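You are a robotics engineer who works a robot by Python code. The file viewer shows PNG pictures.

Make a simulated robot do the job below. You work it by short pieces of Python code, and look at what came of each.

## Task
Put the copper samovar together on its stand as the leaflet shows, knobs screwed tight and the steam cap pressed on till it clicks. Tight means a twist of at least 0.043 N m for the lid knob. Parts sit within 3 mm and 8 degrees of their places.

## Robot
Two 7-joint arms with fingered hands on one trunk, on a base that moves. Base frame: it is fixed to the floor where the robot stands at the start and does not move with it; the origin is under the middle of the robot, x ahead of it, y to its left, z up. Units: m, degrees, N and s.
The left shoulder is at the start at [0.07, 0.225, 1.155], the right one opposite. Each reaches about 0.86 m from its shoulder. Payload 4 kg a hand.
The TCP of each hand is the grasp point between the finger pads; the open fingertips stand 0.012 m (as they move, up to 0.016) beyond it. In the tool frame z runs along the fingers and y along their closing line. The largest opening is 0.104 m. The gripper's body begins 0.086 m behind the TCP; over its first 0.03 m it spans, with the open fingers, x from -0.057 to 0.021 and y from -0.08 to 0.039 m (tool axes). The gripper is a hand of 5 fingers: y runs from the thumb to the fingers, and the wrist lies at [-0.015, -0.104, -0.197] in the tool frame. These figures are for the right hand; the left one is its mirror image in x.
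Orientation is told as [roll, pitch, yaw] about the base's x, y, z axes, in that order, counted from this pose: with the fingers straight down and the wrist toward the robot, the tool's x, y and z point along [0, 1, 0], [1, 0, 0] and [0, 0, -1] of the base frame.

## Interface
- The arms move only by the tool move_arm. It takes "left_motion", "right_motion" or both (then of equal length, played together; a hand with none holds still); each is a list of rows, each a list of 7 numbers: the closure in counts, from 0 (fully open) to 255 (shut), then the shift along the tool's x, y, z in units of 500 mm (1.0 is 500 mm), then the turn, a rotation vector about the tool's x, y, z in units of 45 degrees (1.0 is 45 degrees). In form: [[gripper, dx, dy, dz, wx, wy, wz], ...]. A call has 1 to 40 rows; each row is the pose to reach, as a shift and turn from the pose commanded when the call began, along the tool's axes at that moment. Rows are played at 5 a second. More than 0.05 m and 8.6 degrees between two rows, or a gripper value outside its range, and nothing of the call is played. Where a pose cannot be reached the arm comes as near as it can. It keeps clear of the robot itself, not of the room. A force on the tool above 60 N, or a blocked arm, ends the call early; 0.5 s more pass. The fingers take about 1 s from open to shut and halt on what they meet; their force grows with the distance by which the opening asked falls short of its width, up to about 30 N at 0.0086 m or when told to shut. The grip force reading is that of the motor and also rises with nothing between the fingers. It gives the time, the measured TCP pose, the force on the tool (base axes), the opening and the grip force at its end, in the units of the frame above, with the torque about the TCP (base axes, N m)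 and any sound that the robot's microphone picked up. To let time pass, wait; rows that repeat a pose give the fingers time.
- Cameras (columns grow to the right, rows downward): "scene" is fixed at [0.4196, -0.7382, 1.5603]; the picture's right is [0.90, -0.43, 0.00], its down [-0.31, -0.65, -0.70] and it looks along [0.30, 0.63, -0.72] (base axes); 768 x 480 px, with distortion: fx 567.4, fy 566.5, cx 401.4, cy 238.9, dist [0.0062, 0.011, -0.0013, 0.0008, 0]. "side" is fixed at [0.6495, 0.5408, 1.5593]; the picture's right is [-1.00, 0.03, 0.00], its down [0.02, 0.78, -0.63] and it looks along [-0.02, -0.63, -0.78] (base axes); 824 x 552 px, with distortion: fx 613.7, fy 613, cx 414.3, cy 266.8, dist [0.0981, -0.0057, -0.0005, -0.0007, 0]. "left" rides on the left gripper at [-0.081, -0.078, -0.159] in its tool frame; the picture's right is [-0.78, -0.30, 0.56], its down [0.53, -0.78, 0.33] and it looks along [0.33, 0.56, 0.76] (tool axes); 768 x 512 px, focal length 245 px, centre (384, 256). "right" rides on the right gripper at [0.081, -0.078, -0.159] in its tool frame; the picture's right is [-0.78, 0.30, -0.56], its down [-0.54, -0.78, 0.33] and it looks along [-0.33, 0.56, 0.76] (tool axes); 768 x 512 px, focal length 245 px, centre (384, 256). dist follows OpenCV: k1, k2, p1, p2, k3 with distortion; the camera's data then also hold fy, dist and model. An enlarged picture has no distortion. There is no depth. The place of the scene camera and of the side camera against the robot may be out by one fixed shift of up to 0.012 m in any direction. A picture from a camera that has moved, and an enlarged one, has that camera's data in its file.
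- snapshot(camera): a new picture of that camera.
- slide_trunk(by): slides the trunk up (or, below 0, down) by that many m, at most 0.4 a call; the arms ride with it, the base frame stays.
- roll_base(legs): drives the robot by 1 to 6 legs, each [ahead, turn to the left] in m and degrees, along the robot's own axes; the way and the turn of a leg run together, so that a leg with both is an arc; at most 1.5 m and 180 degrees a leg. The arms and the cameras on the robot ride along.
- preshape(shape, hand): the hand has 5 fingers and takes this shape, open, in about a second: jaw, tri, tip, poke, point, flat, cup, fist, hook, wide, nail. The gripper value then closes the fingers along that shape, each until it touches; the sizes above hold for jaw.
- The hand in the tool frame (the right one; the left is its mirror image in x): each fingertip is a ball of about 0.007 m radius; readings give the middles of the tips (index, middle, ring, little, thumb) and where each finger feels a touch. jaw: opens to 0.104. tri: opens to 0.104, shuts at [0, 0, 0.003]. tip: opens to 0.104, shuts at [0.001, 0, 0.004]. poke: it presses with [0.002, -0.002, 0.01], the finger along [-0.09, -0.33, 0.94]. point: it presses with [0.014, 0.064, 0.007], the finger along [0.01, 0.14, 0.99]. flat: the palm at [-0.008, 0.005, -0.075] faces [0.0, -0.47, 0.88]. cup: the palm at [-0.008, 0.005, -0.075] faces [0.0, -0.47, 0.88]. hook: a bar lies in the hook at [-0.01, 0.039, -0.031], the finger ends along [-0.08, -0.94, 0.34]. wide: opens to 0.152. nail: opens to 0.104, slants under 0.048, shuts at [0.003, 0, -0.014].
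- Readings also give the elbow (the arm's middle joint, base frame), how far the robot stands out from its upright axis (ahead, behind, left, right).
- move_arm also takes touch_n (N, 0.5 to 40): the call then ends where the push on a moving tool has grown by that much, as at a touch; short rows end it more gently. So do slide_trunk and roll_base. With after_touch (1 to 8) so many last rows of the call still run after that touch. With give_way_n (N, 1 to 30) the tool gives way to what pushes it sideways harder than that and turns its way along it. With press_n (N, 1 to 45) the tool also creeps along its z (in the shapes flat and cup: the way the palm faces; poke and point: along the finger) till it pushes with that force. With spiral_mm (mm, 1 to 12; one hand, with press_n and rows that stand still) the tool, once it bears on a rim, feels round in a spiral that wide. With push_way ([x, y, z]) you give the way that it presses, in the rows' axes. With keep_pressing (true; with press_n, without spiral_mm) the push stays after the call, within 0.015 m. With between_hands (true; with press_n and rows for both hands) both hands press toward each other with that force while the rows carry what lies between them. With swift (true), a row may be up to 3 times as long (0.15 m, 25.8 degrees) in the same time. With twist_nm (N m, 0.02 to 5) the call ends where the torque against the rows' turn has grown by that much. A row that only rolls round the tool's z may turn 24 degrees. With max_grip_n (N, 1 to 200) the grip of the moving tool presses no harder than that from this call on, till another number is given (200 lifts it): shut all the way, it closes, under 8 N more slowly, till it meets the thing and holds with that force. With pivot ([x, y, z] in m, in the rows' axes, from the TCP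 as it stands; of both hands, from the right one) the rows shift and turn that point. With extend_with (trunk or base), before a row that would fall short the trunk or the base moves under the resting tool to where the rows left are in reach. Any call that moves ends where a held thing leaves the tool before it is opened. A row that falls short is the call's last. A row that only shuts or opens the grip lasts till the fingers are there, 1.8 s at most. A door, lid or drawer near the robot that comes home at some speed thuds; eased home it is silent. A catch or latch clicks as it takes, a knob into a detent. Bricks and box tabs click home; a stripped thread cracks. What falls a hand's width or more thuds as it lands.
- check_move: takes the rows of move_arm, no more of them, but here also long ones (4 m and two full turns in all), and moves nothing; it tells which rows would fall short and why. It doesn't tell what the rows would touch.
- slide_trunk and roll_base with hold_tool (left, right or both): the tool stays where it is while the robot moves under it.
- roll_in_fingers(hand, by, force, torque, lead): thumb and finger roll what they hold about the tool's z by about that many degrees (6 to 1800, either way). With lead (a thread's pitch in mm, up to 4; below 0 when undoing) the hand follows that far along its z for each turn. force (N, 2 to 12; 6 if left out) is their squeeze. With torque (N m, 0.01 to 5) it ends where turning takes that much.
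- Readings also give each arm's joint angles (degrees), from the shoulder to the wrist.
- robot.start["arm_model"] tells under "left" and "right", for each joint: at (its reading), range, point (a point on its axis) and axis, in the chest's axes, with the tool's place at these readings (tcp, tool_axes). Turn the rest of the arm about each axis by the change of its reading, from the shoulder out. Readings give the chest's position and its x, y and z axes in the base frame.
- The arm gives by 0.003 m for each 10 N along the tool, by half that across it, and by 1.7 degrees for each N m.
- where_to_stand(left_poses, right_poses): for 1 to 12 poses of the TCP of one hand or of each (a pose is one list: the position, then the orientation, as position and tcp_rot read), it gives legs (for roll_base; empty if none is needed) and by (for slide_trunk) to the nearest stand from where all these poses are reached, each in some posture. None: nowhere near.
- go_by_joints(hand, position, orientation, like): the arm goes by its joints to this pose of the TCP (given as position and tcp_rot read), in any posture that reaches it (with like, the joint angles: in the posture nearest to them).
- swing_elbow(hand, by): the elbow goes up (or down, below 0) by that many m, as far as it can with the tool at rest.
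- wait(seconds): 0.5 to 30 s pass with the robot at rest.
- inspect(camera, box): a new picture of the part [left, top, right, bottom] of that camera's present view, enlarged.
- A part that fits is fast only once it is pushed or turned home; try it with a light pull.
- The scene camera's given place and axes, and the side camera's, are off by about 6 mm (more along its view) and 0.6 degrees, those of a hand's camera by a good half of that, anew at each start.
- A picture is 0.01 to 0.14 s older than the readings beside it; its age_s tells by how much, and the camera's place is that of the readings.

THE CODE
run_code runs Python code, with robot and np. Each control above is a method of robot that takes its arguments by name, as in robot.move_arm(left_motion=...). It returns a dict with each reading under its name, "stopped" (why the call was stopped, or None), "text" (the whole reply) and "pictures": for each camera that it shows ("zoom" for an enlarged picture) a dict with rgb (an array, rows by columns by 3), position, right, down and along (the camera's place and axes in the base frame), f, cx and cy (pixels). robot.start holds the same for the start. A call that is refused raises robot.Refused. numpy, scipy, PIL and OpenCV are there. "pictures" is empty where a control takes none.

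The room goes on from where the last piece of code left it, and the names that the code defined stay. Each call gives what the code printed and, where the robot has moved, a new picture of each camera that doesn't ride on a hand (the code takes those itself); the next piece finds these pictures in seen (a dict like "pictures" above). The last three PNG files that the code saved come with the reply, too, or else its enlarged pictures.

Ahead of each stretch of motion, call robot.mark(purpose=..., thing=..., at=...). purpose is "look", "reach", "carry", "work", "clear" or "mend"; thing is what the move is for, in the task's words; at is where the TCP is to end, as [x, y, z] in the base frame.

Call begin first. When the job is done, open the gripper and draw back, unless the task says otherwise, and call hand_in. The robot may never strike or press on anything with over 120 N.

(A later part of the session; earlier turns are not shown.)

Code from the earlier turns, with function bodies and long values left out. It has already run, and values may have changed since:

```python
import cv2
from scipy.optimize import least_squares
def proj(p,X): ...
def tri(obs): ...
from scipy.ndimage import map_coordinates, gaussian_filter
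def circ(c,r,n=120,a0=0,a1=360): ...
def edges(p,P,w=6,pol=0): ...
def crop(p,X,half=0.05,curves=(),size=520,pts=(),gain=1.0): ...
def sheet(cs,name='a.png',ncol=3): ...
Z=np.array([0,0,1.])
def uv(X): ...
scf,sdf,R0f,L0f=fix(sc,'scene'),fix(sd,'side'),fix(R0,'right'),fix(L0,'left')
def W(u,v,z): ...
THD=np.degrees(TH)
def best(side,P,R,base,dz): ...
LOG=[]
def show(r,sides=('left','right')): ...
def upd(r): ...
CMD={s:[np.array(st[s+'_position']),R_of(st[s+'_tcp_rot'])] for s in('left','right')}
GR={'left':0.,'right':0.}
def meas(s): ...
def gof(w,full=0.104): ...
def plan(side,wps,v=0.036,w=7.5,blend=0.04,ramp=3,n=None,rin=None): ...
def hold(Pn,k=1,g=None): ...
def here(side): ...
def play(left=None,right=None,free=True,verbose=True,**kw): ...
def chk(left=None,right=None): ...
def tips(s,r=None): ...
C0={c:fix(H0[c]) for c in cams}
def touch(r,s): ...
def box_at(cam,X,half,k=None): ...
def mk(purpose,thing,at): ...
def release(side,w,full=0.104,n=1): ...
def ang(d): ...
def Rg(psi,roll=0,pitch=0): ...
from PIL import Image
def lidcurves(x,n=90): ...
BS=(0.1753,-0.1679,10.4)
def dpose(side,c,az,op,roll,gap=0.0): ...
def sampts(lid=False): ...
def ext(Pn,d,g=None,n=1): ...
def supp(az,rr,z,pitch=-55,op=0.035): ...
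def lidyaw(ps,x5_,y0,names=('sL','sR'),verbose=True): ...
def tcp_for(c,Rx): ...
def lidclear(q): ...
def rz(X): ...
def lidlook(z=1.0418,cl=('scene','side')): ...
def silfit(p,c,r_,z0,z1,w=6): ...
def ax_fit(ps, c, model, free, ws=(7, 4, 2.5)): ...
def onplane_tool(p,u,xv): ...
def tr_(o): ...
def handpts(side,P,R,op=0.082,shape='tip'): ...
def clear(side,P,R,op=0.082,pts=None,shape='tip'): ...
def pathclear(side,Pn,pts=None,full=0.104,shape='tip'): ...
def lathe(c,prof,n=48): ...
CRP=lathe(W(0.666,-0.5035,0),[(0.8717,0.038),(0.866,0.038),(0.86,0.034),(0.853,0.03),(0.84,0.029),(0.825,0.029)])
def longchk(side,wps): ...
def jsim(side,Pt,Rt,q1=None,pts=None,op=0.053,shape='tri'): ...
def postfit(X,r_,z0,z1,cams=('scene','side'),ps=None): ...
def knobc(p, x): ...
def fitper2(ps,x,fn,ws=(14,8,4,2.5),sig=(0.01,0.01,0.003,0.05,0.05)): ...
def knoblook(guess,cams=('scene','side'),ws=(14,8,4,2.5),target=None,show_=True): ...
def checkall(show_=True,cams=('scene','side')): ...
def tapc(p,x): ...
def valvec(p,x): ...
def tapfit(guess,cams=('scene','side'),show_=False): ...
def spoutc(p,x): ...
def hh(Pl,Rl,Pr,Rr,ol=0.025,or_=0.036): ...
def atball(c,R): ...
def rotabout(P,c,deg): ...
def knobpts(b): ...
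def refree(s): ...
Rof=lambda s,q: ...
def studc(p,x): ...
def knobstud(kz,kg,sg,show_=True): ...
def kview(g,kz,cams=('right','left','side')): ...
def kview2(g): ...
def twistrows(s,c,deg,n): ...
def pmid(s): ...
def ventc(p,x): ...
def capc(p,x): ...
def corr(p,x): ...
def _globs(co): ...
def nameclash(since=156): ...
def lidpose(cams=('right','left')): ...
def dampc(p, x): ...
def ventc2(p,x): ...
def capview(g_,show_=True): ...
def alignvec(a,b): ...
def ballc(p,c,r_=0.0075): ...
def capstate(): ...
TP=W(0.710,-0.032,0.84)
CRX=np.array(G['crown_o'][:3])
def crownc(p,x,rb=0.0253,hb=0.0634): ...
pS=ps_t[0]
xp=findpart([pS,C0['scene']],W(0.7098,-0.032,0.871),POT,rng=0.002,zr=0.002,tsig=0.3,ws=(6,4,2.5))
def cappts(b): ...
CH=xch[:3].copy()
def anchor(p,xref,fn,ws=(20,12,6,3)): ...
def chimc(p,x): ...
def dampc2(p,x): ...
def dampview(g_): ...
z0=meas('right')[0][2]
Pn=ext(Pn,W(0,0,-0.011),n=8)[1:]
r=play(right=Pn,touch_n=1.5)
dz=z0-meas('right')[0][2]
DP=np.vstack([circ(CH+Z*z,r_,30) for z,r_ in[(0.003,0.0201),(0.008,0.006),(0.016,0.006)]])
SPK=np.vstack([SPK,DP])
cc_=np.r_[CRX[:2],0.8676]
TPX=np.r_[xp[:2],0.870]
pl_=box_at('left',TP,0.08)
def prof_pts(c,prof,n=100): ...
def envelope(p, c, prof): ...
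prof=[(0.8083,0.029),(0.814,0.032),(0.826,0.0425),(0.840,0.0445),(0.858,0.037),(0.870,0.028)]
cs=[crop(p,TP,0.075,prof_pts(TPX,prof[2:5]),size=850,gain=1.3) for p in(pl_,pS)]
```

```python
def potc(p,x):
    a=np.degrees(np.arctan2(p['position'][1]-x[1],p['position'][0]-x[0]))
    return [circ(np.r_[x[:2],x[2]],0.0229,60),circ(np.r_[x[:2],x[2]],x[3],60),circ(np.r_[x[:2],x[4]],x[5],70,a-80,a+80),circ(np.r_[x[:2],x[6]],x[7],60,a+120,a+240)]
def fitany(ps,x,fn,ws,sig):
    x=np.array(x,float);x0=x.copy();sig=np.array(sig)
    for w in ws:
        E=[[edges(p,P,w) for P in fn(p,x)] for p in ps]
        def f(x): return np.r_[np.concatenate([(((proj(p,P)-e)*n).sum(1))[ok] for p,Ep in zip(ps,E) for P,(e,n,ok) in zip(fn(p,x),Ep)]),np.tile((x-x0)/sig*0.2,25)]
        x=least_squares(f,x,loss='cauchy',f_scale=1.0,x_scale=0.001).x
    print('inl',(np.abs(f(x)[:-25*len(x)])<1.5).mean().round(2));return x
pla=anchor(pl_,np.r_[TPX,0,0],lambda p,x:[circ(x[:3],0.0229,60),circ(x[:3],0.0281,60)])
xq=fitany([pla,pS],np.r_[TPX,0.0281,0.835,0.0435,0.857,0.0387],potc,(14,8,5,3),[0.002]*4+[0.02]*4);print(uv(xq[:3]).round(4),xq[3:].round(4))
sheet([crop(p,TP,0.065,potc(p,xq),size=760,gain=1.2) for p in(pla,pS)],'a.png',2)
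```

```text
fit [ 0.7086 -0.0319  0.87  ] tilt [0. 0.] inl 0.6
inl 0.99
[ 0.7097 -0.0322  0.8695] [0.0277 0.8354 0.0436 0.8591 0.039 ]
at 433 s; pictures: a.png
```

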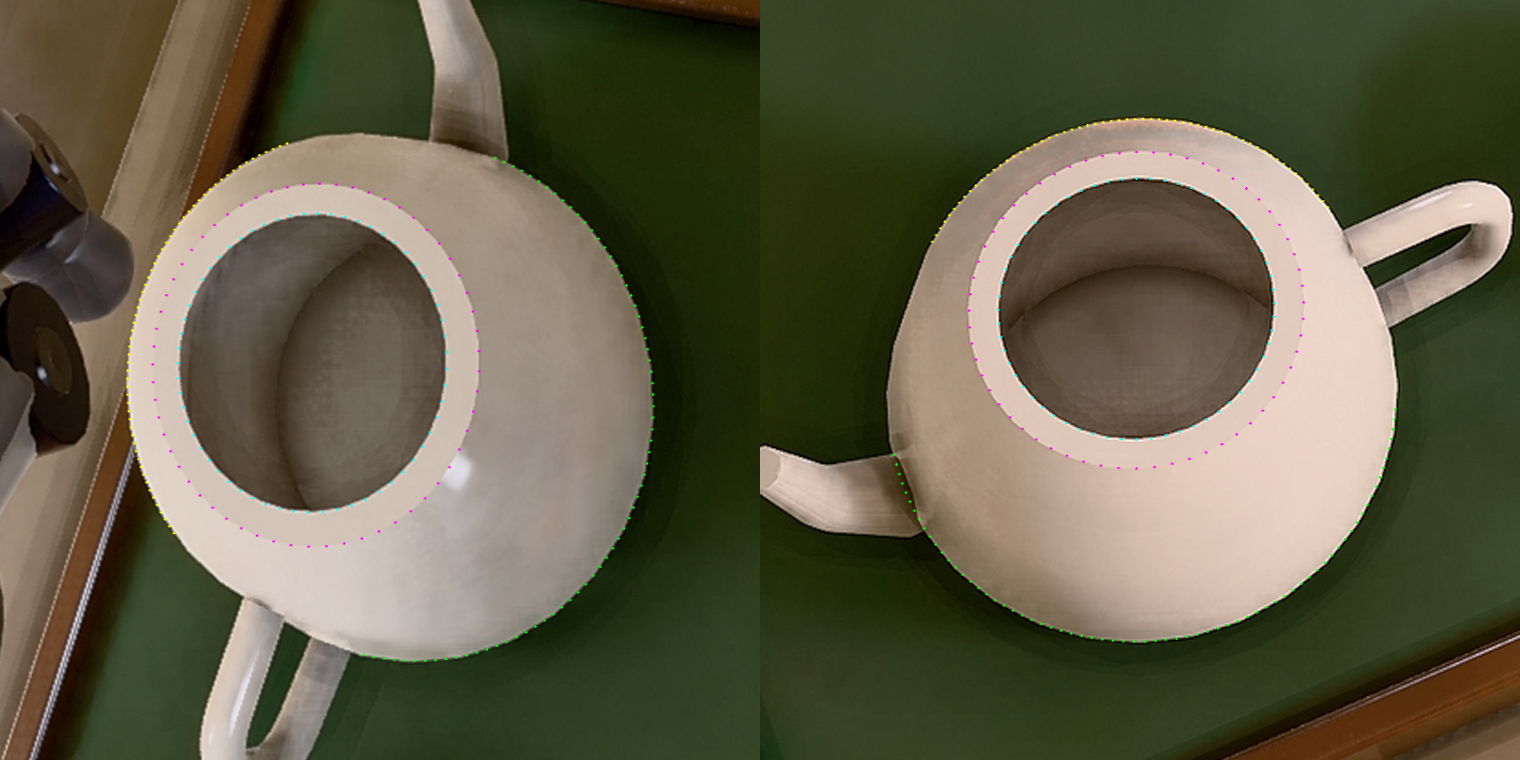

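```python
last=None
for l in LOG:
    for s in('left','right'):
        if l.get(s+'_shape') in('jaw','tri','wide') and l.get(s+'_gripper_force',0)>2:
            tl_=[x for x in l['text'].split('\n') if x.startswith(s+'_touch')]
            key=(s,l[s+'_shape'],round(l[s+'_opening'],2))
            if key!=last and s=='left' or (s=='right' and key!=globals().get('lastr')):
                print(l['t'],s,l[s+'_shape'],l[s+'_opening'],l[s+'_gripper_force'],'\n   tips',l[s+'_fingertips'],'\n   ',tl_)
            if s=='left': last=key
            else: lastr=key
```

```text
16.9 right tri 0.0471 6.8 
   tips [[0.0091, 0.0295, 0.0048], [-0.009, 0.03, 0.0041], [-0.0246, -0.0065, -0.0628], [-0.0357, -0.0085, -0.0683], [0.0017, -0.0343, 0.0028]] 
    ['right_touch: [[0.0072, 0.0253, 0.0036], [-0.0078, 0.026, 0.0041], -, -, [-0.0014, -0.0292, 0.0043]]']
21.3 right tri 0.041 30.1 
   tips [[0.0088, 0.0303, 0.0042], [-0.0081, 0.0308, 0.0035], [-0.0249, -0.0061, -0.0656], [-0.0371, -0.0067, -0.0685], [0.0001, -0.0314, 0.0029]] 
    ['right_touch: [[0.0079, 0.0262, 0.004], [-0.0075, 0.0272, 0.0047], -, -, [-0.0008, -0.0273, 0.003]]']
35.3 right tri 0.0549 20.2 
   tips [[0.0089, 0.0368, 0.0042], [-0.0092, 0.037, 0.0041], [-0.0251, -0.0054, -0.0624], [-0.0359, -0.0071, -0.0695], [0.0007, -0.0359, 0.0027]] 
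    ['right_touch: [[0.0077, 0.0321, 0.0048], [-0.008, 0.0316, 0.0044], -, -, [-0.0003, -0.0303, 0.0029]]']
73.9 left tri 0.0 24.8 
   tips [[-0.013, 0.0042, 0.0046], [0.0139, 0.0071, 0.0034], [0.0251, -0.007, -0.0614], [0.0355, -0.0082, -0.0667], [-0.0017, -0.0069, 0.0031]] 
    ['left_touch: [[-0.0146, 0.0007, 0.0041], [0.0167, 0.0029, 0.0068], -, -, [-0.0022, -0.0035, 0.0031]]']
73.9 right tri 0.0 25.6 
   tips [[0.0127, 0.0051, 0.0026], [-0.0057, 0.0069, 0.0027], [-0.025, -0.0073, -0.0612], [-0.0362, -0.0074, -0.0661], [0.0016, -0.006, 0.0022]] 
    ['right_touch: [[0.0127, 0.0014, 0.0031], [-0.0072, 0.0015, 0.0029], -, -, [0.0023, -0.0011, 0.0024]]']
101.9 left tri 0.0302 17.5 
   tips [[-0.0094, 0.0216, 0.0038], [0.0088, 0.0234, 0.0045], [0.0254, -0.0069, -0.0615], [0.0347, -0.0079, -0.0667], [-0.001, -0.0245, 0.0035]] 
    ['left_touch: [[-0.0081, 0.0171, 0.0039], [0.0076, 0.0182, 0.0043], -, -, [0.0005, -0.0197, 0.003]]']
134.4 left tri 0.0107 16.1 
   tips [[-0.0084, 0.012, 0.0046], [0.008, 0.0116, 0.0033], [0.0253, -0.0073, -0.0631], [0.036, -0.0074, -0.0687], [-0.0005, -0.0141, 0.0027]] 
    ['left_touch: [[-0.0082, 0.0082, 0.0051], [0.008, 0.0086, 0.0046], -, -, [0.0002, -0.0092, 0.0043]]']
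154.4 right tri 0.0114 16.3 
   tips [[0.0085, 0.0121, 0.0042], [-0.0084, 0.0125, 0.0031], [-0.0251, -0.0057, -0.0635], [-0.0356, -0.0067, -0.0684], [-0.0003, -0.0133, 0.0023]] 
    ['right_touch: [[0.0072, 0.0085, 0.0051], [-0.0092, 0.008, 0.0036], -, -, [0.0006, -0.0094, 0.0038]]']
171.5 left tri 0.0428 20.0 
   tips [[-0.0087, 0.0284, 0.0039], [0.0089, 0.0285, 0.0042], [0.0248, -0.0069, -0.0596], [0.036, -0.008, -0.0651], [0.0003, -0.0306, 0.0037]] 
    ['left_touch: [[-0.0095, 0.0237, 0.0043], [0.0074, 0.025, 0.0058], -, -, [-0.0012, -0.0261, 0.0049]]']
177.4 left tri 0.0452 8.8 
   tips [[-0.0083, 0.03, 0.0042], [0.0089, 0.0297, 0.0038], [0.0251, -0.0064, -0.0581], [0.035, -0.0079, -0.0656], [0.0002, -0.0305, 0.0029]] 
    ['left_touch: [[-0.0091, 0.0261, 0.0066], [0.0079, 0.0249, 0.0045], -, -, [-0.001, -0.0258, 0.0038]]']
179.0 left tri 0.0334 6.6 
   tips [[-0.0078, 0.0227, 0.0044], [0.0092, 0.0233, 0.0028], [0.0249, -0.0052, -0.0653], [0.0373, -0.0058, -0.072], [-0.0014, -0.02, 0.002]] 
    ['left_touch: [-, [0.0058, 0.0217, 0.0108], -, -, -]']
185.1 left tri 0.0421 23.9 
   tips [[-0.008, 0.0277, 0.0034], [0.0083, 0.0292, 0.0042], [0.025, -0.0065, -0.0583], [0.0361, -0.0079, -0.066], [0.0006, -0.0305, 0.0024]] 
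    ['left_touch: [[-0.01, 0.0248, 0.0036], [0.0107, 0.0261, 0.0038], -, -, [0.0005, -0.0263, 0.0025]]']
224.1 left tri 0.0452 17.9 
   tips [[-0.0086, 0.03, 0.0039], [0.009, 0.0287, 0.0039], [0.0248, -0.0067, -0.0593], [0.0355, -0.0079, -0.0651], [0.0003, -0.0295, 0.0028]] 
    ['left_touch: [[-0.0093, 0.0262, 0.0033], [0.011, 0.0249, 0.0036], -, -, [0.0006, -0.0268, 0.0052]]']
226.5 left tri 0.0425 22.1 
   tips [[-0.0085, 0.0288, 0.0036], [0.009, 0.0287, 0.0039], [0.0251, -0.0069, -0.0596], [0.0359, -0.0068, -0.0662], [0.0003, -0.0295, 0.0028]] 
    ['left_touch: [[-0.01, 0.0255, 0.0031], [0.0113, 0.0246, 0.0034], -, -, [0.0001, -0.025, 0.0033]]']
238.1 left tri 0.0453 3.7 
   tips [[-0.0079, 0.0297, 0.0034], [0.0084, 0.0303, 0.0041], [0.025, -0.0055, -0.0639], [0.036, -0.0061, -0.0703], [-0.0002, -0.0308, 0.0033]] 
    ['left_touch: [[-0.0121, 0.0283, 0.008], [0.0103, 0.0261, 0.005], -, -, [0.0008, -0.0254, 0.0036]]']
at 433 s; pictures: none, as the robot has not moved
```

```python
Rt=Rg(45);Pt=np.r_[xq[:2],0.8365]-Rt@np.array([0.004,0,0])
mk('reach','teapot',Pt)
r=upd(robot.preshape(shape='jaw',hand='left'));GR['left']=0.0;touch(r,'left');show(r,['left'])
Rcr=Rg(0,10);Pcr=cc_-Rcr@np.array([0,-0.0005,0.0035]);pr0=CMD['right'][0]
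g24=gof(0.024);g90=gof(0.091)
P0n=release('right',0.024,n=2);P0n[:,2]+=[0.0003,0.001];GRs=GR['right'];GR['right']=g24
wr=[(pr0+W(0,-0.002,0.028),None,None),(W(0.668,-0.50,1.06),Rg(18,0),gof(0.06)),(Pcr+W(0,-0.035,0.10),Rg(3,9),g90),(Pcr+W(0,-0.008,0.026),Rcr,g90)]
Pm=plan('right',wr,v=0.028,w=7,blend=[0.018,0.05,0.04]);GR['right']=GRs
PR=np.vstack([P0n,Pm])
PL=plan('left',[(Pt,Rt,None)],n=9,ramp=3,rin=2)
POTP=np.vstack([circ(np.r_[xq[:2],z],r_,60) for z,r_ in[(0.8695,0.0277),(0.8645,0.033),(0.8591,0.039),(0.85,0.041),(0.842,0.0425),(0.8354,0.0436),(0.826,0.039)]]+[np.array([xq[:3]*[1,1,0]+W(a,b,z) for a,z in[(0.05,0.835),(0.058,0.845),(0.065,0.863),(-0.05,0.858),(-0.06,0.858),(-0.068,0.85),(-0.065,0.838)] for b in(-0.005,0.005)])])
print(len(PR),pathclear('right',PR,np.vstack([SPK,CRP])),pathclear('left',PL,POTP,shape='jaw'),sep='\n');r_=chk(PL,PR)
```

```text
left_fingertips: [[-0.0042, 0.0554, 0.0041], [0.0109, 0.0569, 0.0048], [0.028, 0.0541, 0.0024], [0.0442, 0.0495, -0.0143], [0.0001, -0.0553, 0.0033]]
t 433.6 stopped: None
  left uv [ 0.7106 -0.0332  0.94  ] rot [0.3, -0.1, 66.4] F [0.1, 0.9, -0.1] T [-0.02, -0.04, 0.0] open 0.0968 gf 0.0 q [27.6, 26.3, -27.6, 97.1, -1.6, -102.8, 74.9] elb [0.39 0.09 1.05]
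17
[2.3, 3.0, 5.5, 14.8, 19.9, 31.6, 46.1, 53.6, 59.9, 51.2, 45.9, 46.6, 51.8, 47.0, 37.1, 25.1, 19.4]
[61.6, 52.5, 39.9, 28.3, 17.3, 12.5, 10.2, 8.9, 8.8]
check 17 rows: every row is in reach
left fingertips at the last pose, as now bent (base frame): [[0.703, 0.281, 0.833], [0.688, 0.29, 0.832], [0.672, 0.297, 0.836], [0.657, 0.298, 0.853], [0.651, 0.177, 0.834]]
right fingertips at the last pose, as now bent (base frame): [[0.816, -0.224, 0.892], [0.813, -0.248, 0.953], [0.818, -0.264, 0.957], [0.822, -0.276, 0.96], [0.796, -0.233, 0.893]]
at 434 s; pictures: scene, side
```

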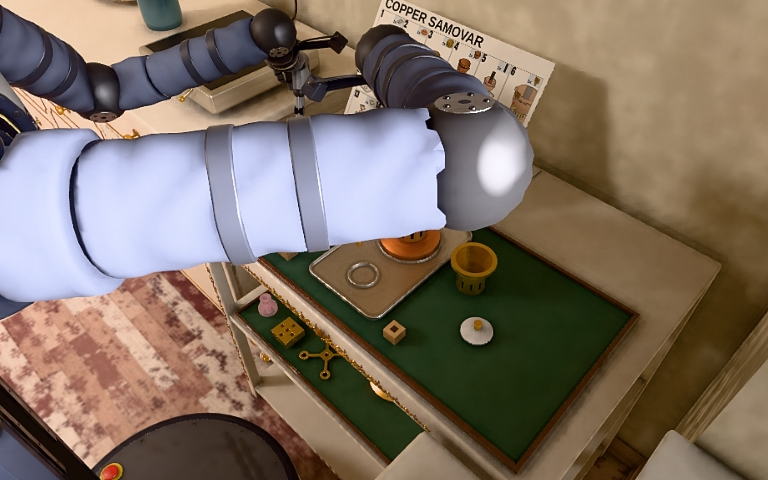

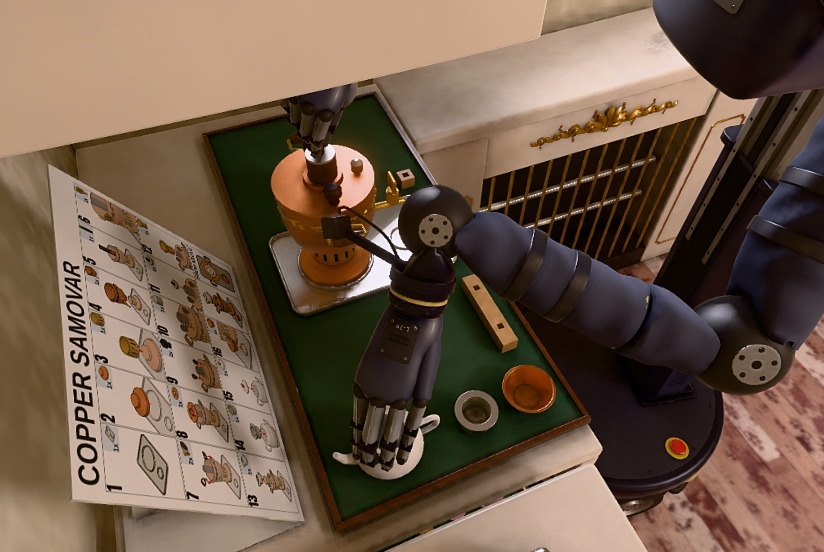

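```python
dc,e_=tri([(scf,np.array([185.,162])),(sdf,np.array([597.,463]))]);print('dresser corner',uv(dc).round(3),e_.round(4))
assert uv(dc)[2]<0.93
PL=np.vstack([here('left')]*4+[plan('left',[(Pt,Rt,None)],n=12,ramp=3,rin=2)])
mk('reach','crown',Pcr)
r=play(PL,PR);touch(r,'left');touch(r,'right')
pr_=box_at('right',CRX,0.06);xcr=fitper2([pr_],np.r_[CRX,0,0],crownc,ws=(16,10,6,3),sig=(0.01,0.01,0.00002,0.001,0.001))
pl_=box_at('left',TP,0.08);p2=box_at('side',TP,0.08)
sheet([crop(pr_,CRX,0.07,crownc(pr_,xcr),size=620,gain=1.5,pts=list(tips('right')[[0,4]])),crop(pl_,TP,0.08,potc(pl_,xq),size=620,gain=1.3),crop(p2,TP,0.08,potc(p2,xq),size=620,gain=1.3)],'a.png',3)
print(uv(pmid('right')).round(4))
```

```text
dresser corner [0.494 0.092 0.844] [0.0014 0.0014]
left meas-target mm(uvz) [-0.8  0.1 -1.5] deg [ 0.28  0.14 -0.3 ]
right meas-target mm(uvz) [-0.1  0.7 -0.1] deg [0.2 0.4 0.2]
t 439.9 stopped: None
  left uv [ 0.7118 -0.0348  0.835 ] rot [0.3, -0.1, 66.4] F [0.1, -0.4, 0.0] T [0.0, 0.02, 0.0] open 0.0972 gf 0.1 q [23.0, 23.0, -30.2, 83.3, -6.1, -87.4, 80.4] elb [0.37 0.08 1.03]
  right uv [ 0.6663 -0.5114  0.8969] rot [10.2, 0.4, 21.9] F [-0.3, -0.1, 0.4] T [-0.02, 0.01, 0.0] open 0.092 gf 0.0 q [72.6, 41.7, -103.2, 84.2, 52.5, -31.1, 56.7] elb [ 0.32 -0.71  1.23]
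  >> ["left joints allow a turn about the tool's z of: [170.0, -90.0]", "right joints allow a turn about the tool's z of: [130.0, -10.0]"]
   left_fingertips: [[-0.0058, 0.0574, 0.0029], [0.0113, 0.0591, 0.0043], [0.0282, 0.0593, -0.0006], [0.0426, 0.0561, -0.0179], [0.0008, -0.0592, 0.0018]]
   right_fingertips: [[-0.001, 0.0528, 0.0036], [-0.0081, -0.0038, -0.0472], [-0.0253, -0.0071, -0.0563], [-0.0357, -0.0084, -0.0621], [-0.0004, -0.0526, 0.0031]]
fit [ 0.665  -0.5041  0.8717] tilt [0. 0.] inl 0.86
[ 0.6664 -0.5115  0.8935]
at 443 s; pictures: scene, side, a.png
```

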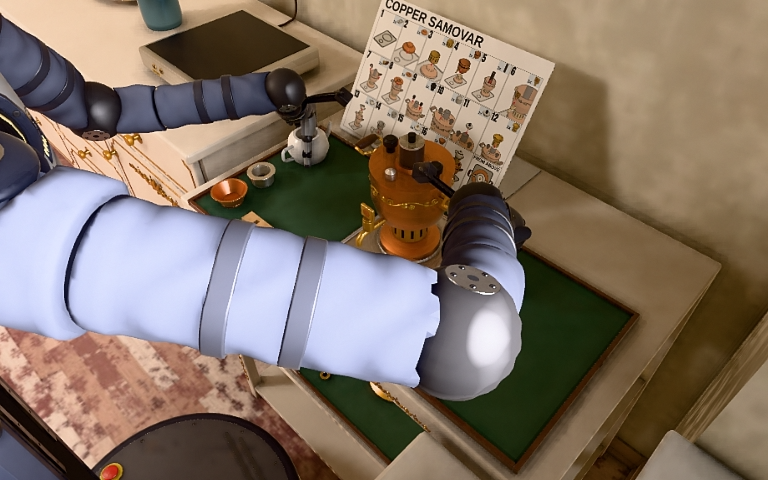

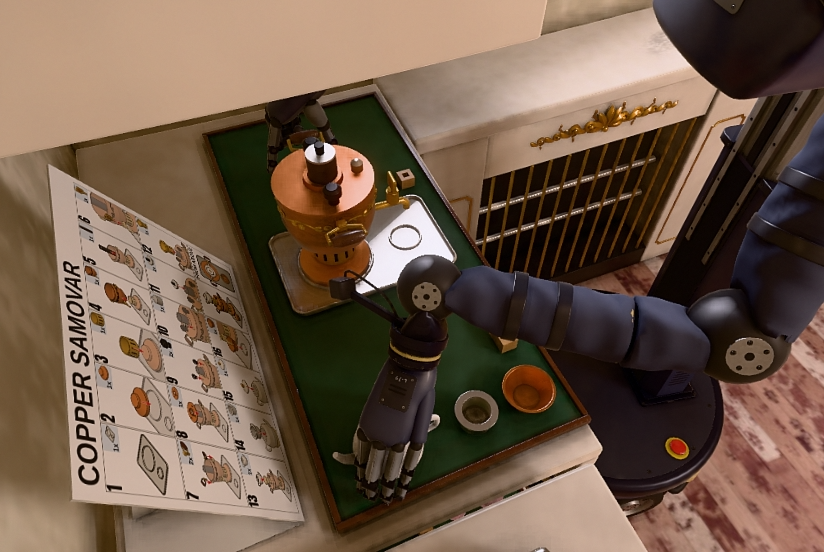

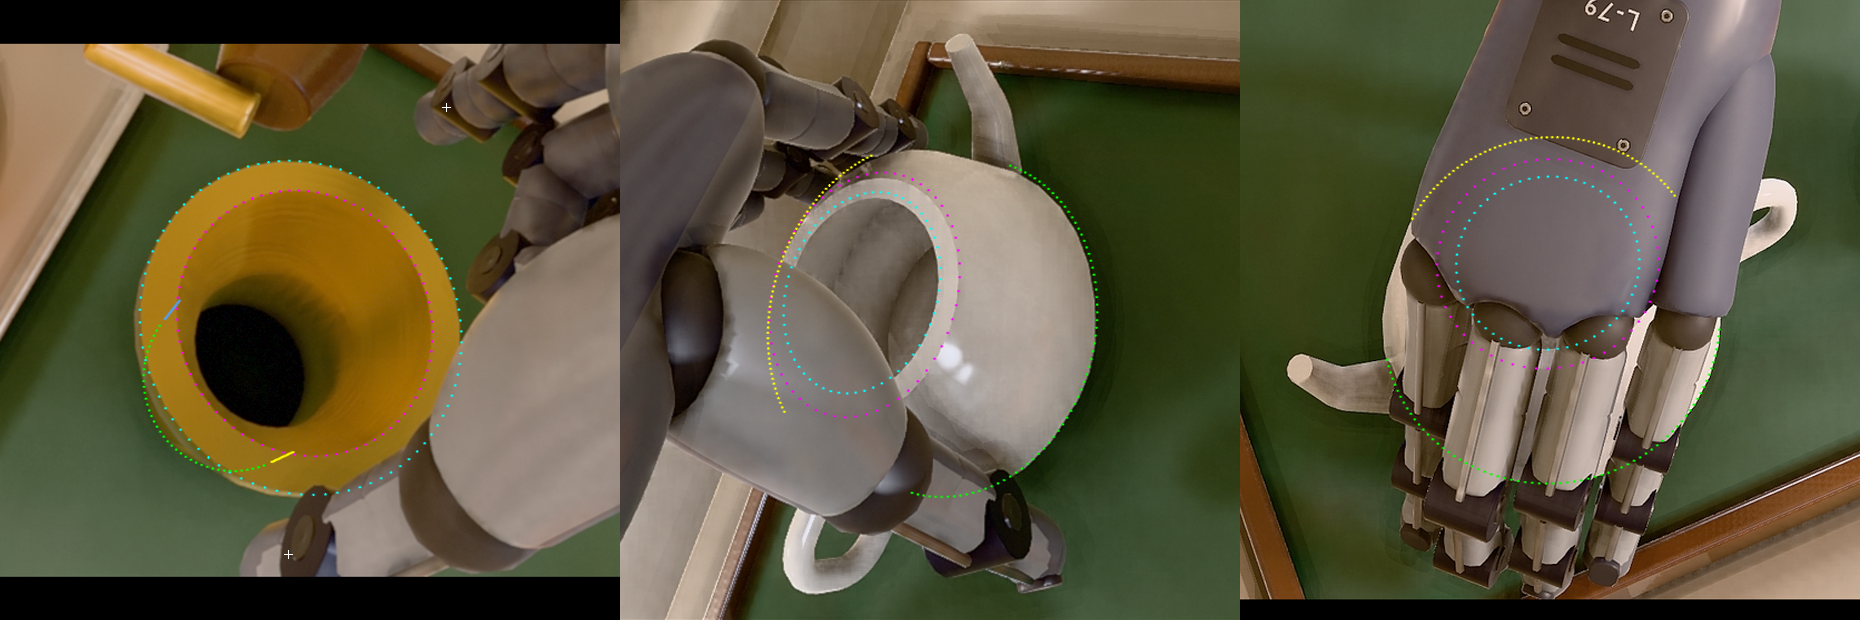

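```python
g_=CH+Z*0.0034
pv=[box_at(k,g_,0.045) for k in('scene','side')]
xd=fitper2(pv,np.r_[g_,0,0],dampc2,ws=(10,6,4,2.5),sig=(0.01,0.01,0.003,0.1,0.1))
xc=fitper2([box_at(k,W(0.6218,-0.357,0.99),0.025) for k in('side','scene')],np.r_[W(0.6218,-0.357,0.988),0,0],capc,ws=(10,5,3,2.5),sig=(0.01,0.01,0.003,0.02,0.02))
X=W(0.66,-0.358,1.01)
sheet([crop(box_at(k,X,0.07),X,0.075,dampc2(p,xd),size=760,gain=1.7) for k,p in zip(('scene','side'),pv)],'a.png',2)
```

```text
fit [ 0.6699 -0.3575  1.0328] tilt [0.3 0.8] inl 0.86
fit [ 0.6221 -0.3569  0.9884] tilt [0.5 0. ] inl 0.88
at 447 s; pictures: a.png
```

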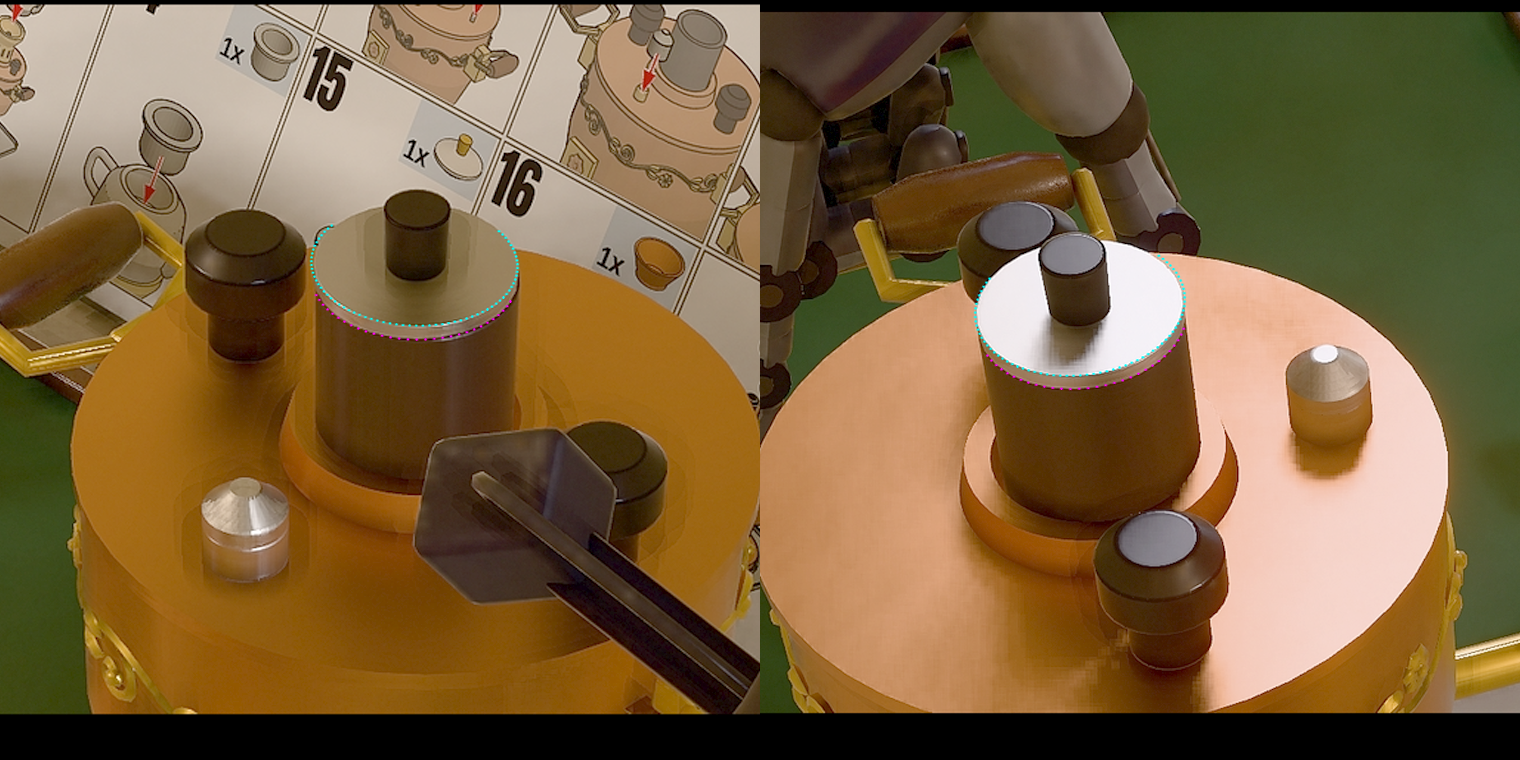

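```python
X=W(0.66,-0.358,1.01);out=[]
for k in('scene','side'):
    a_=box_at(k,X,0.075);b_=box_at(k,X,0.075)
    d_=np.abs(gaussian_filter(np.asarray(a_['rgb']).astype(float)-np.asarray(b_['rgb']),(1,1,0))).max(2)
    print(k,d_.max().round(1),np.unravel_index(d_.argmax(),d_.shape),a_['raw'].get('age_s'))
    out.append(cv2.resize(np.hstack([np.asarray(a_['rgb']).astype(np.uint8),np.clip(np.dstack([d_]*3)*8,0,255).astype(np.uint8)]),(1400,450)))
for k in('left','right'):
    a_=robot.snapshot(camera=k);b_=robot.snapshot(camera=k);print({kk:vv for kk,vv in b_.items() if kk not in('pictures',)})
    a_,b_=a_['pictures'][k],b_['pictures'][k]
    d_=np.abs(gaussian_filter(np.asarray(a_['rgb']).astype(float)-np.asarray(b_['rgb']),(1,1,0))).max(2);print(k,d_.max().round(1))
    out.append(cv2.resize(np.hstack([np.asarray(a_['rgb']).astype(np.uint8),np.clip(np.dstack([d_]*3)*8,0,255).astype(np.uint8)]),(1400,450)))
Image.fromarray(np.vstack(out)).save('a.png')
```

```text
scene 14.6 (np.int64(325), np.int64(471)) 0.099
side 10.8 (np.int64(144), np.int64(434)) 0.113
{'stopped': None, 'text': 'taken', 'taken': ''}
left 35.8
{'stopped': None, 'text': 'taken', 'taken': ''}
right 18.7
at 452 s; pictures: a.png
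```

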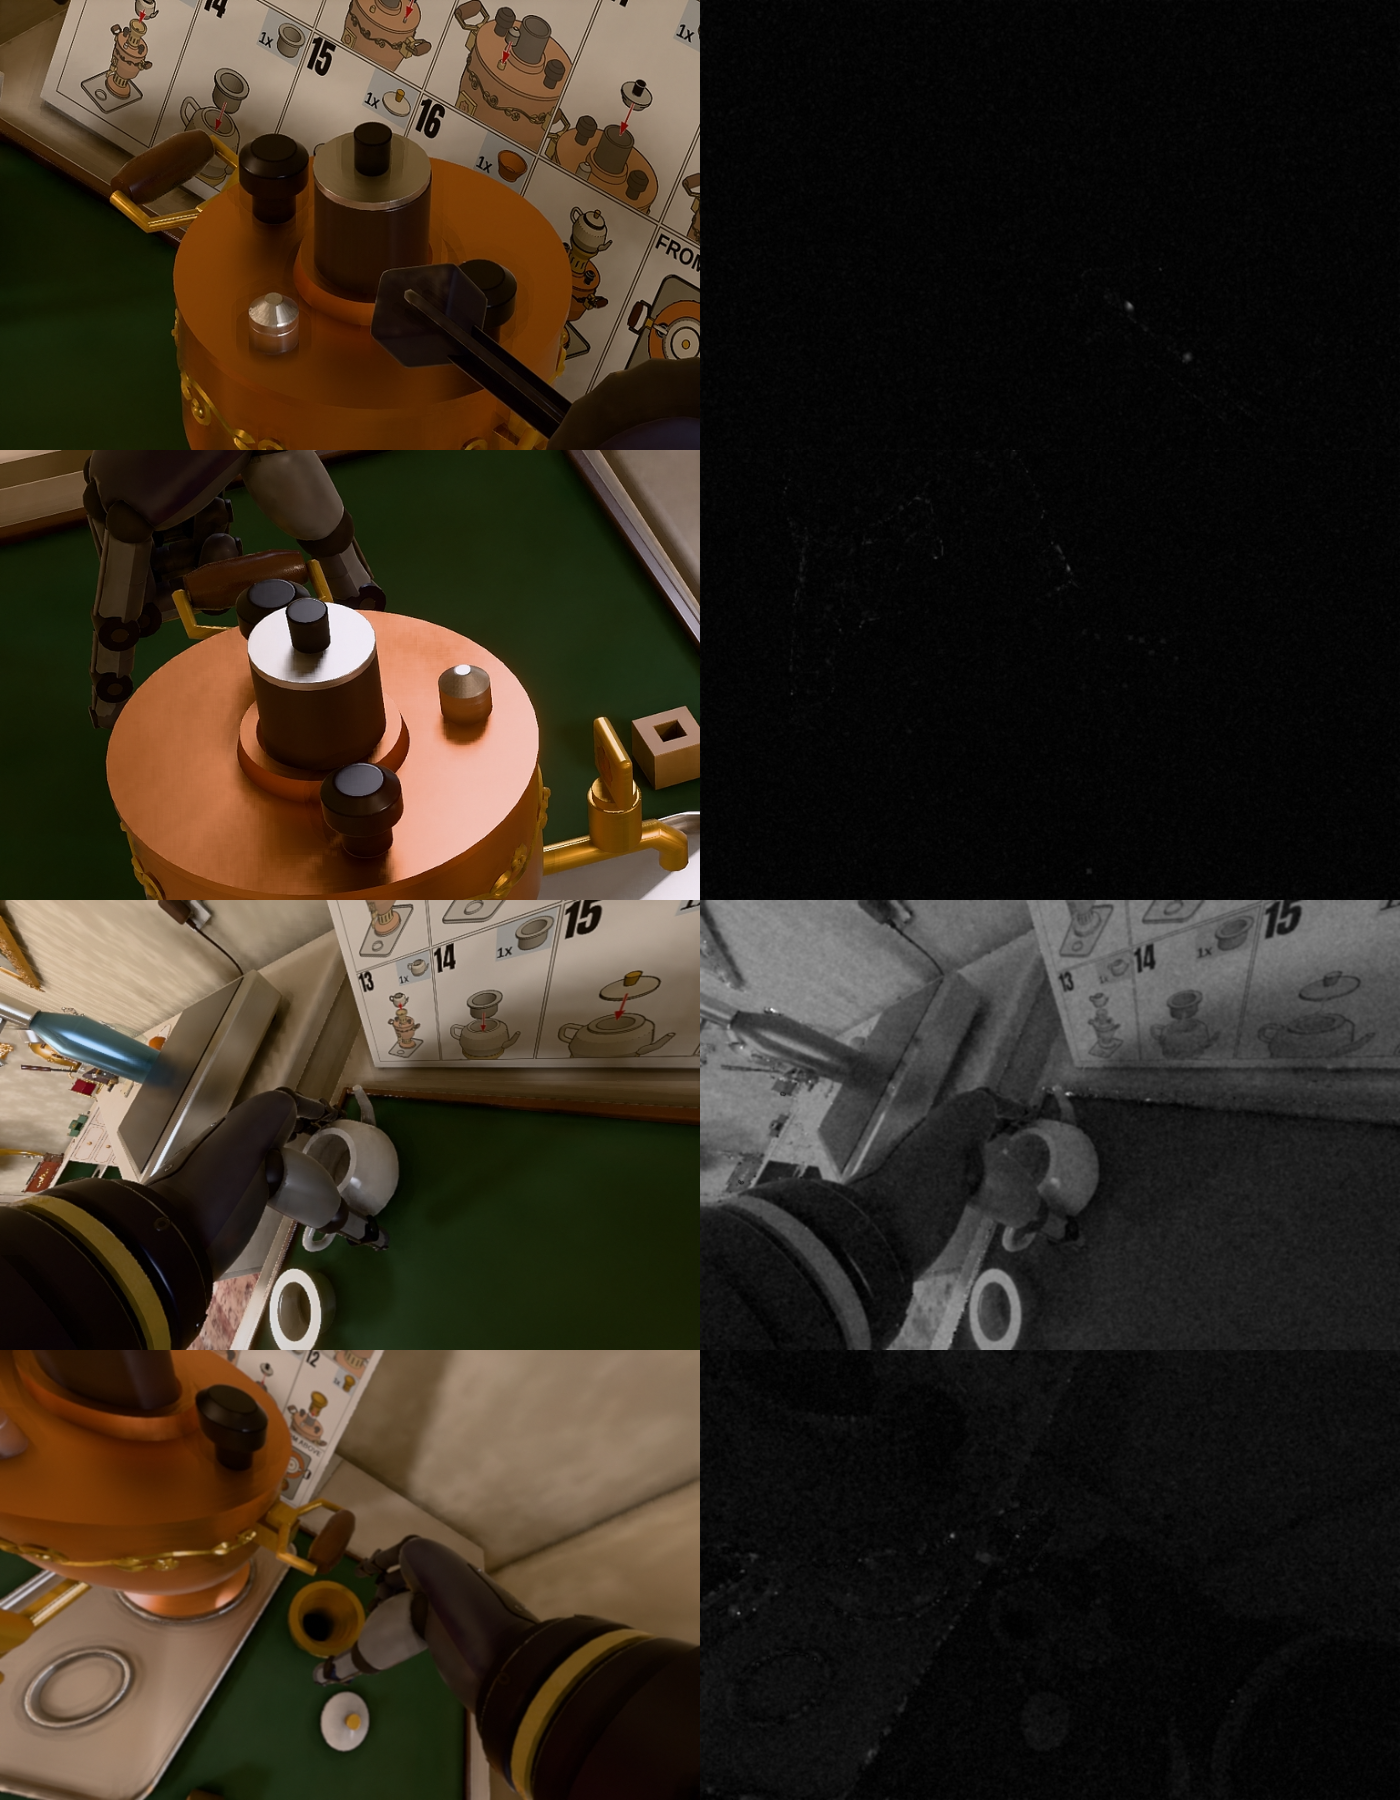

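```python
Pcr=W(0.6658,-0.5037,0.8678)-Rcr@np.array([-0.0005,0,0.0034])
PR=hold(plan('right',[(Pcr,Rcr,None)],n=5,ramp=2,rin=1),1);PL=ext(here('left'),W(0.0003,0,0.0006),n=1)[1:];PL=hold(PL,len(PR)-1)
PR=hold(PR,1,255);PL=hold(PL,1,255)
mk('reach','crown',Pcr)
r=play(PL,PR,max_grip_n=10);touch(r,'left');touch(r,'right')
print(uv(pmid('right')).round(4))
pr_=box_at('right',CRX,0.06);xcr=fitper2([pr_],np.r_[CRX,0,0],crownc,ws=(16,10,6,3),sig=(0.01,0.01,0.00002,0.02,0.02))
pl_=box_at('left',TP,0.08);p2=box_at('side',TP,0.08);p3=box_at('scene',TP,0.08)
sheet([crop(pr_,CRX,0.06,crownc(pr_,xcr),size=620,gain=1.5,pts=list(tips('right')[[0,4]])),crop(pl_,TP,0.08,potc(pl_,xq),size=620,gain=1.3),crop(p2,TP,0.08,potc(p2,xq),size=620,gain=1.3),crop(p3,TP,0.08,potc(p3,xq),size=620,gain=1.3)],'a.png',2)
```

```text
left meas-target mm(uvz) [-1.4  0.1 -1. ] deg [ 0.11  0.16 -0.19]
right meas-target mm(uvz) [-0.4 -0.  -0.7] deg [0.2 0.4 0.2]
t 455.8 stopped: None
  left uv [ 0.7111 -0.0348  0.8356] rot [0.3, 0.0, 66.4] F [-0.3, -0.8, 0.5] T [-0.09, 0.08, 0.03] open 0.0847 gf 10.1 q [23.0, 23.0, -30.1, 83.4, -6.0, -87.5, 80.3] elb [0.37 0.08 1.03]
  right uv [ 0.6654 -0.5038  0.8705] rot [10.2, 0.4, 21.9] F [0.3, 0.8, 0.7] T [-0.01, 0.01, 0.0] open 0.0731 gf 9.9 q [69.2, 39.5, -102.5, 81.1, 49.2, -29.6, 58.4] elb [ 0.33 -0.7   1.21]
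  >> ["left joints allow a turn about the tool's z of: [170.0, -90.0]", "right joints allow a turn about the tool's z of: [130.0, -10.0]"]
   left_mean force: [-0.11, -0.27, 0.03]
   left_fingertips: [[-0.0046, 0.0505, 0.0052], [0.0118, 0.0483, 0.0041], [0.0274, 0.0462, -0.0003], [0.0417, 0.0462, -0.0136], [-0.0001, -0.0468, 0.0033]]
   left_touch: [[-0.0067, 0.0404, -0.0175], [0.0113, 0.0435, 0.0025], -, -, [0.0004, -0.0419, 0.0014]]
   right_mean force: [0.15, 0.02, 0.15]
   right_fingertips: [[-0.0009, 0.0415, 0.0044], [-0.0085, -0.0044, -0.0527], [-0.0242, -0.0066, -0.06], [-0.035, -0.008, -0.0672], [0.0003, -0.043, 0.0028]]
   right_touch: [[0.0001, 0.0378, 0.0031], -, -, -, [-0.0004, -0.0377, 0.0028]]
[ 0.6646 -0.5035  0.8669]
fit [ 0.6648 -0.5035  0.8717] tilt [-0.  -0.1] inl 0.83
at 456 s; pictures: scene, side, a.png
```

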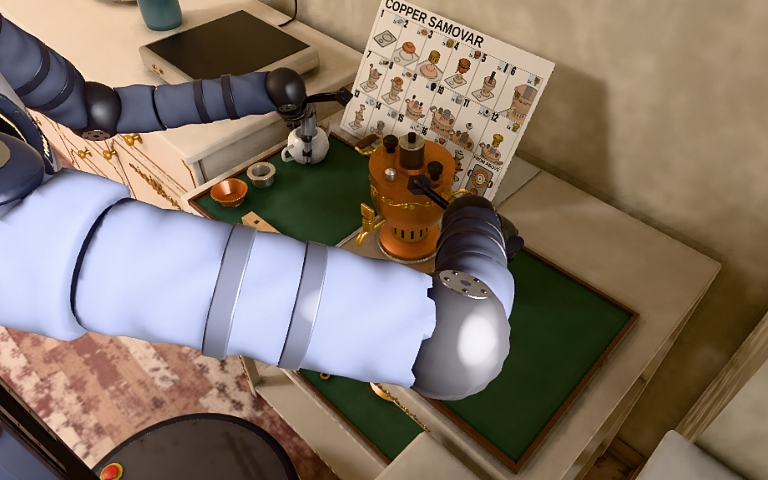

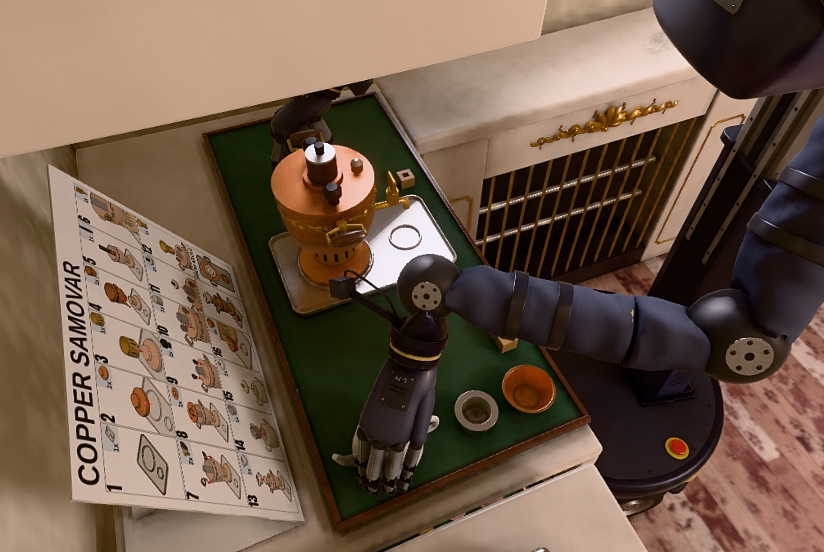

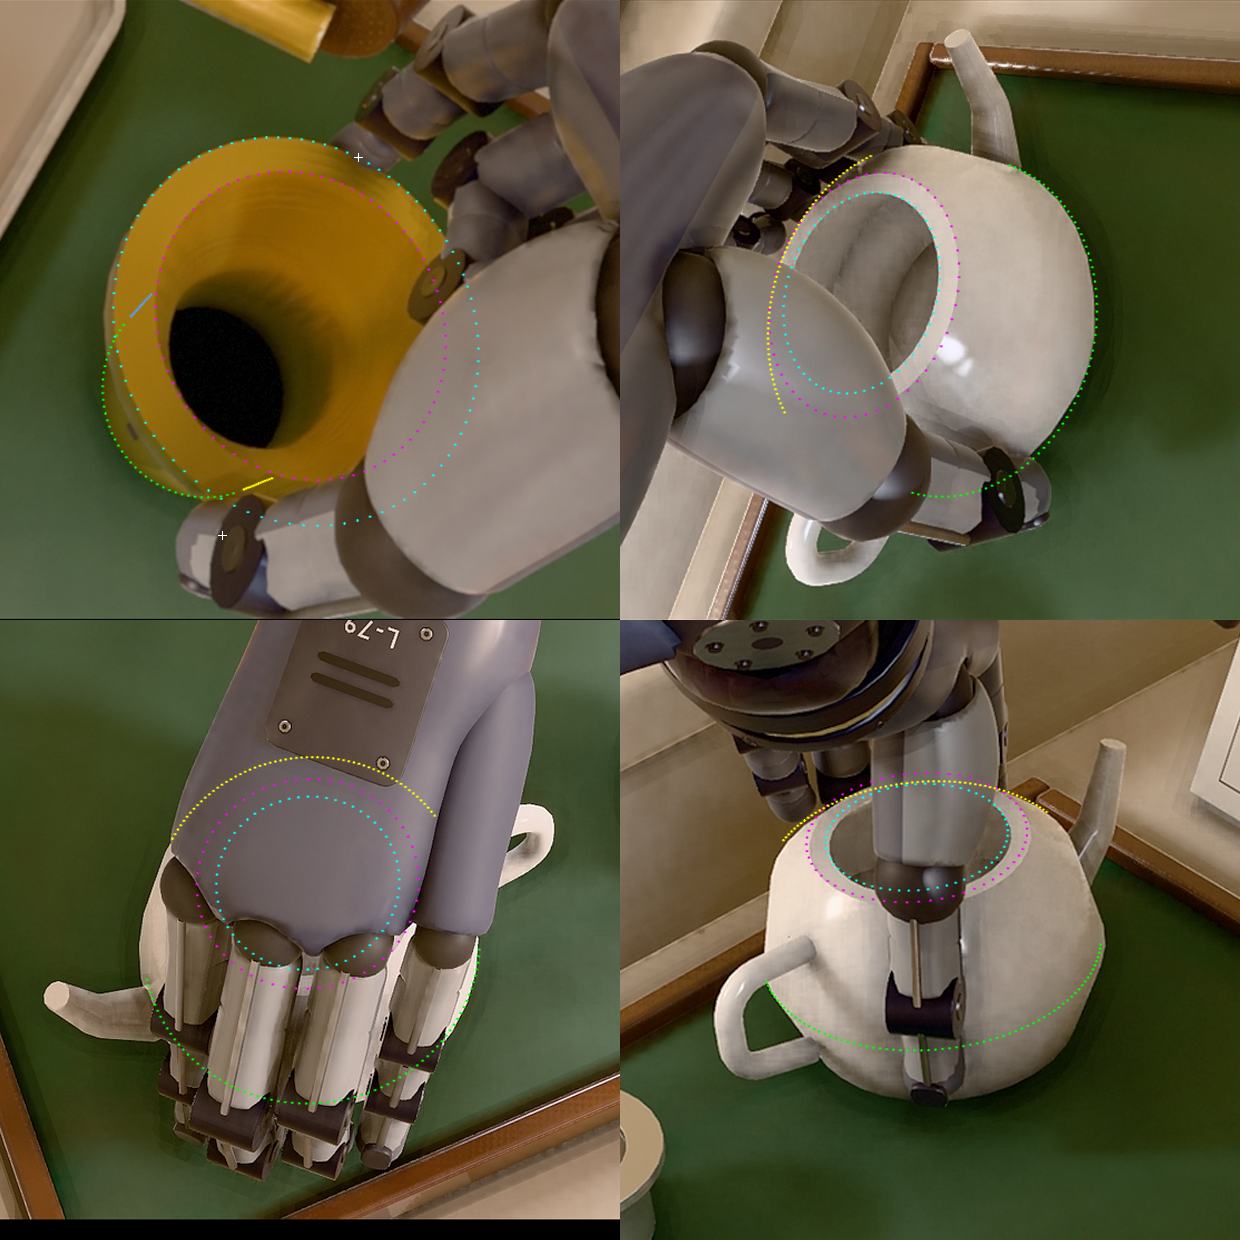

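```python
xi_=fitany([pr_],np.r_[xcr[:3],0.021],lambda p,x:[circ(np.r_[x[:2],0.8083],x[3],40,ang(xcr[:3]-p['position'])+THD-60,ang(xcr[:3]-p['position'])+THD+60)],(20,12,6,3),[0.00001,0.00001,0.00001,0.01]);print('inner r',xi_[3])
pm,Rm=meas('right');crin=Rm.T@(np.r_[xcr[:3]]-pm);print(crin)
CHc=W(0.6701,-0.3578,0);Rc1=Rg(10,10);Pc1=CHc+Z*(1.0395+0.0634)-Rc1@crin;pr0=CMD['right'][0]
wr=[(pr0+W(0,-0.004,0.014),None,None),(W(0.665,-0.54,0.93),None,None),(W(0.665,-0.535,1.10),Rg(5,10),None),(Pc1+W(0,-0.012,0.035),Rc1,None),(Pc1,Rc1,None)]
PR=plan('right',wr,v=0.028,w=7,blend=[0.01,0.04,0.06,0.022],ramp=3)
crl=np.vstack([circ([0,0,z],r_,24) for z,r_ in[(0,0.038),(-0.007,0.038),(-0.02,0.03),(-0.03,0.025),(-0.047,0.025),(-0.0634,0.025),(-0.0634,0.021)]])
print(len(PR),pathclear('right',PR,SPK,),[round(1000*np.linalg.norm(SPK[None]-(crl+q[:3]+Rof('right',q)@crin)[:,None],axis=2).min()) for q in PR],sep='\n')
r_=chk(right=PR)
```

```text
inl 1.0
inner r 0.020513302769636744
[ 0.0005 -0.0006 -0.0012]
18
[28.5, 32.0, 43.6, 54.9, 57.3, 56.5, 64.7, 81.2, 97.0, 108.6, 109.8, 101.7, 94.2, 83.2, 78.8, 66.0, 53.0, 46.4]
[61, 61, 63, 47, 31, 28, 40, 39, 46, 53, 59, 46, 43, 29, 25, 16, 13, 7]
check 18 rows: every row is in reach
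right fingertips at the last pose, as now bent (base frame): [[0.79, -0.062, 1.098], [0.761, -0.102, 1.153], [0.767, -0.118, 1.157], [0.772, -0.129, 1.161], [0.718, -0.107, 1.098]]
at 456 s; pictures: scene, side
```

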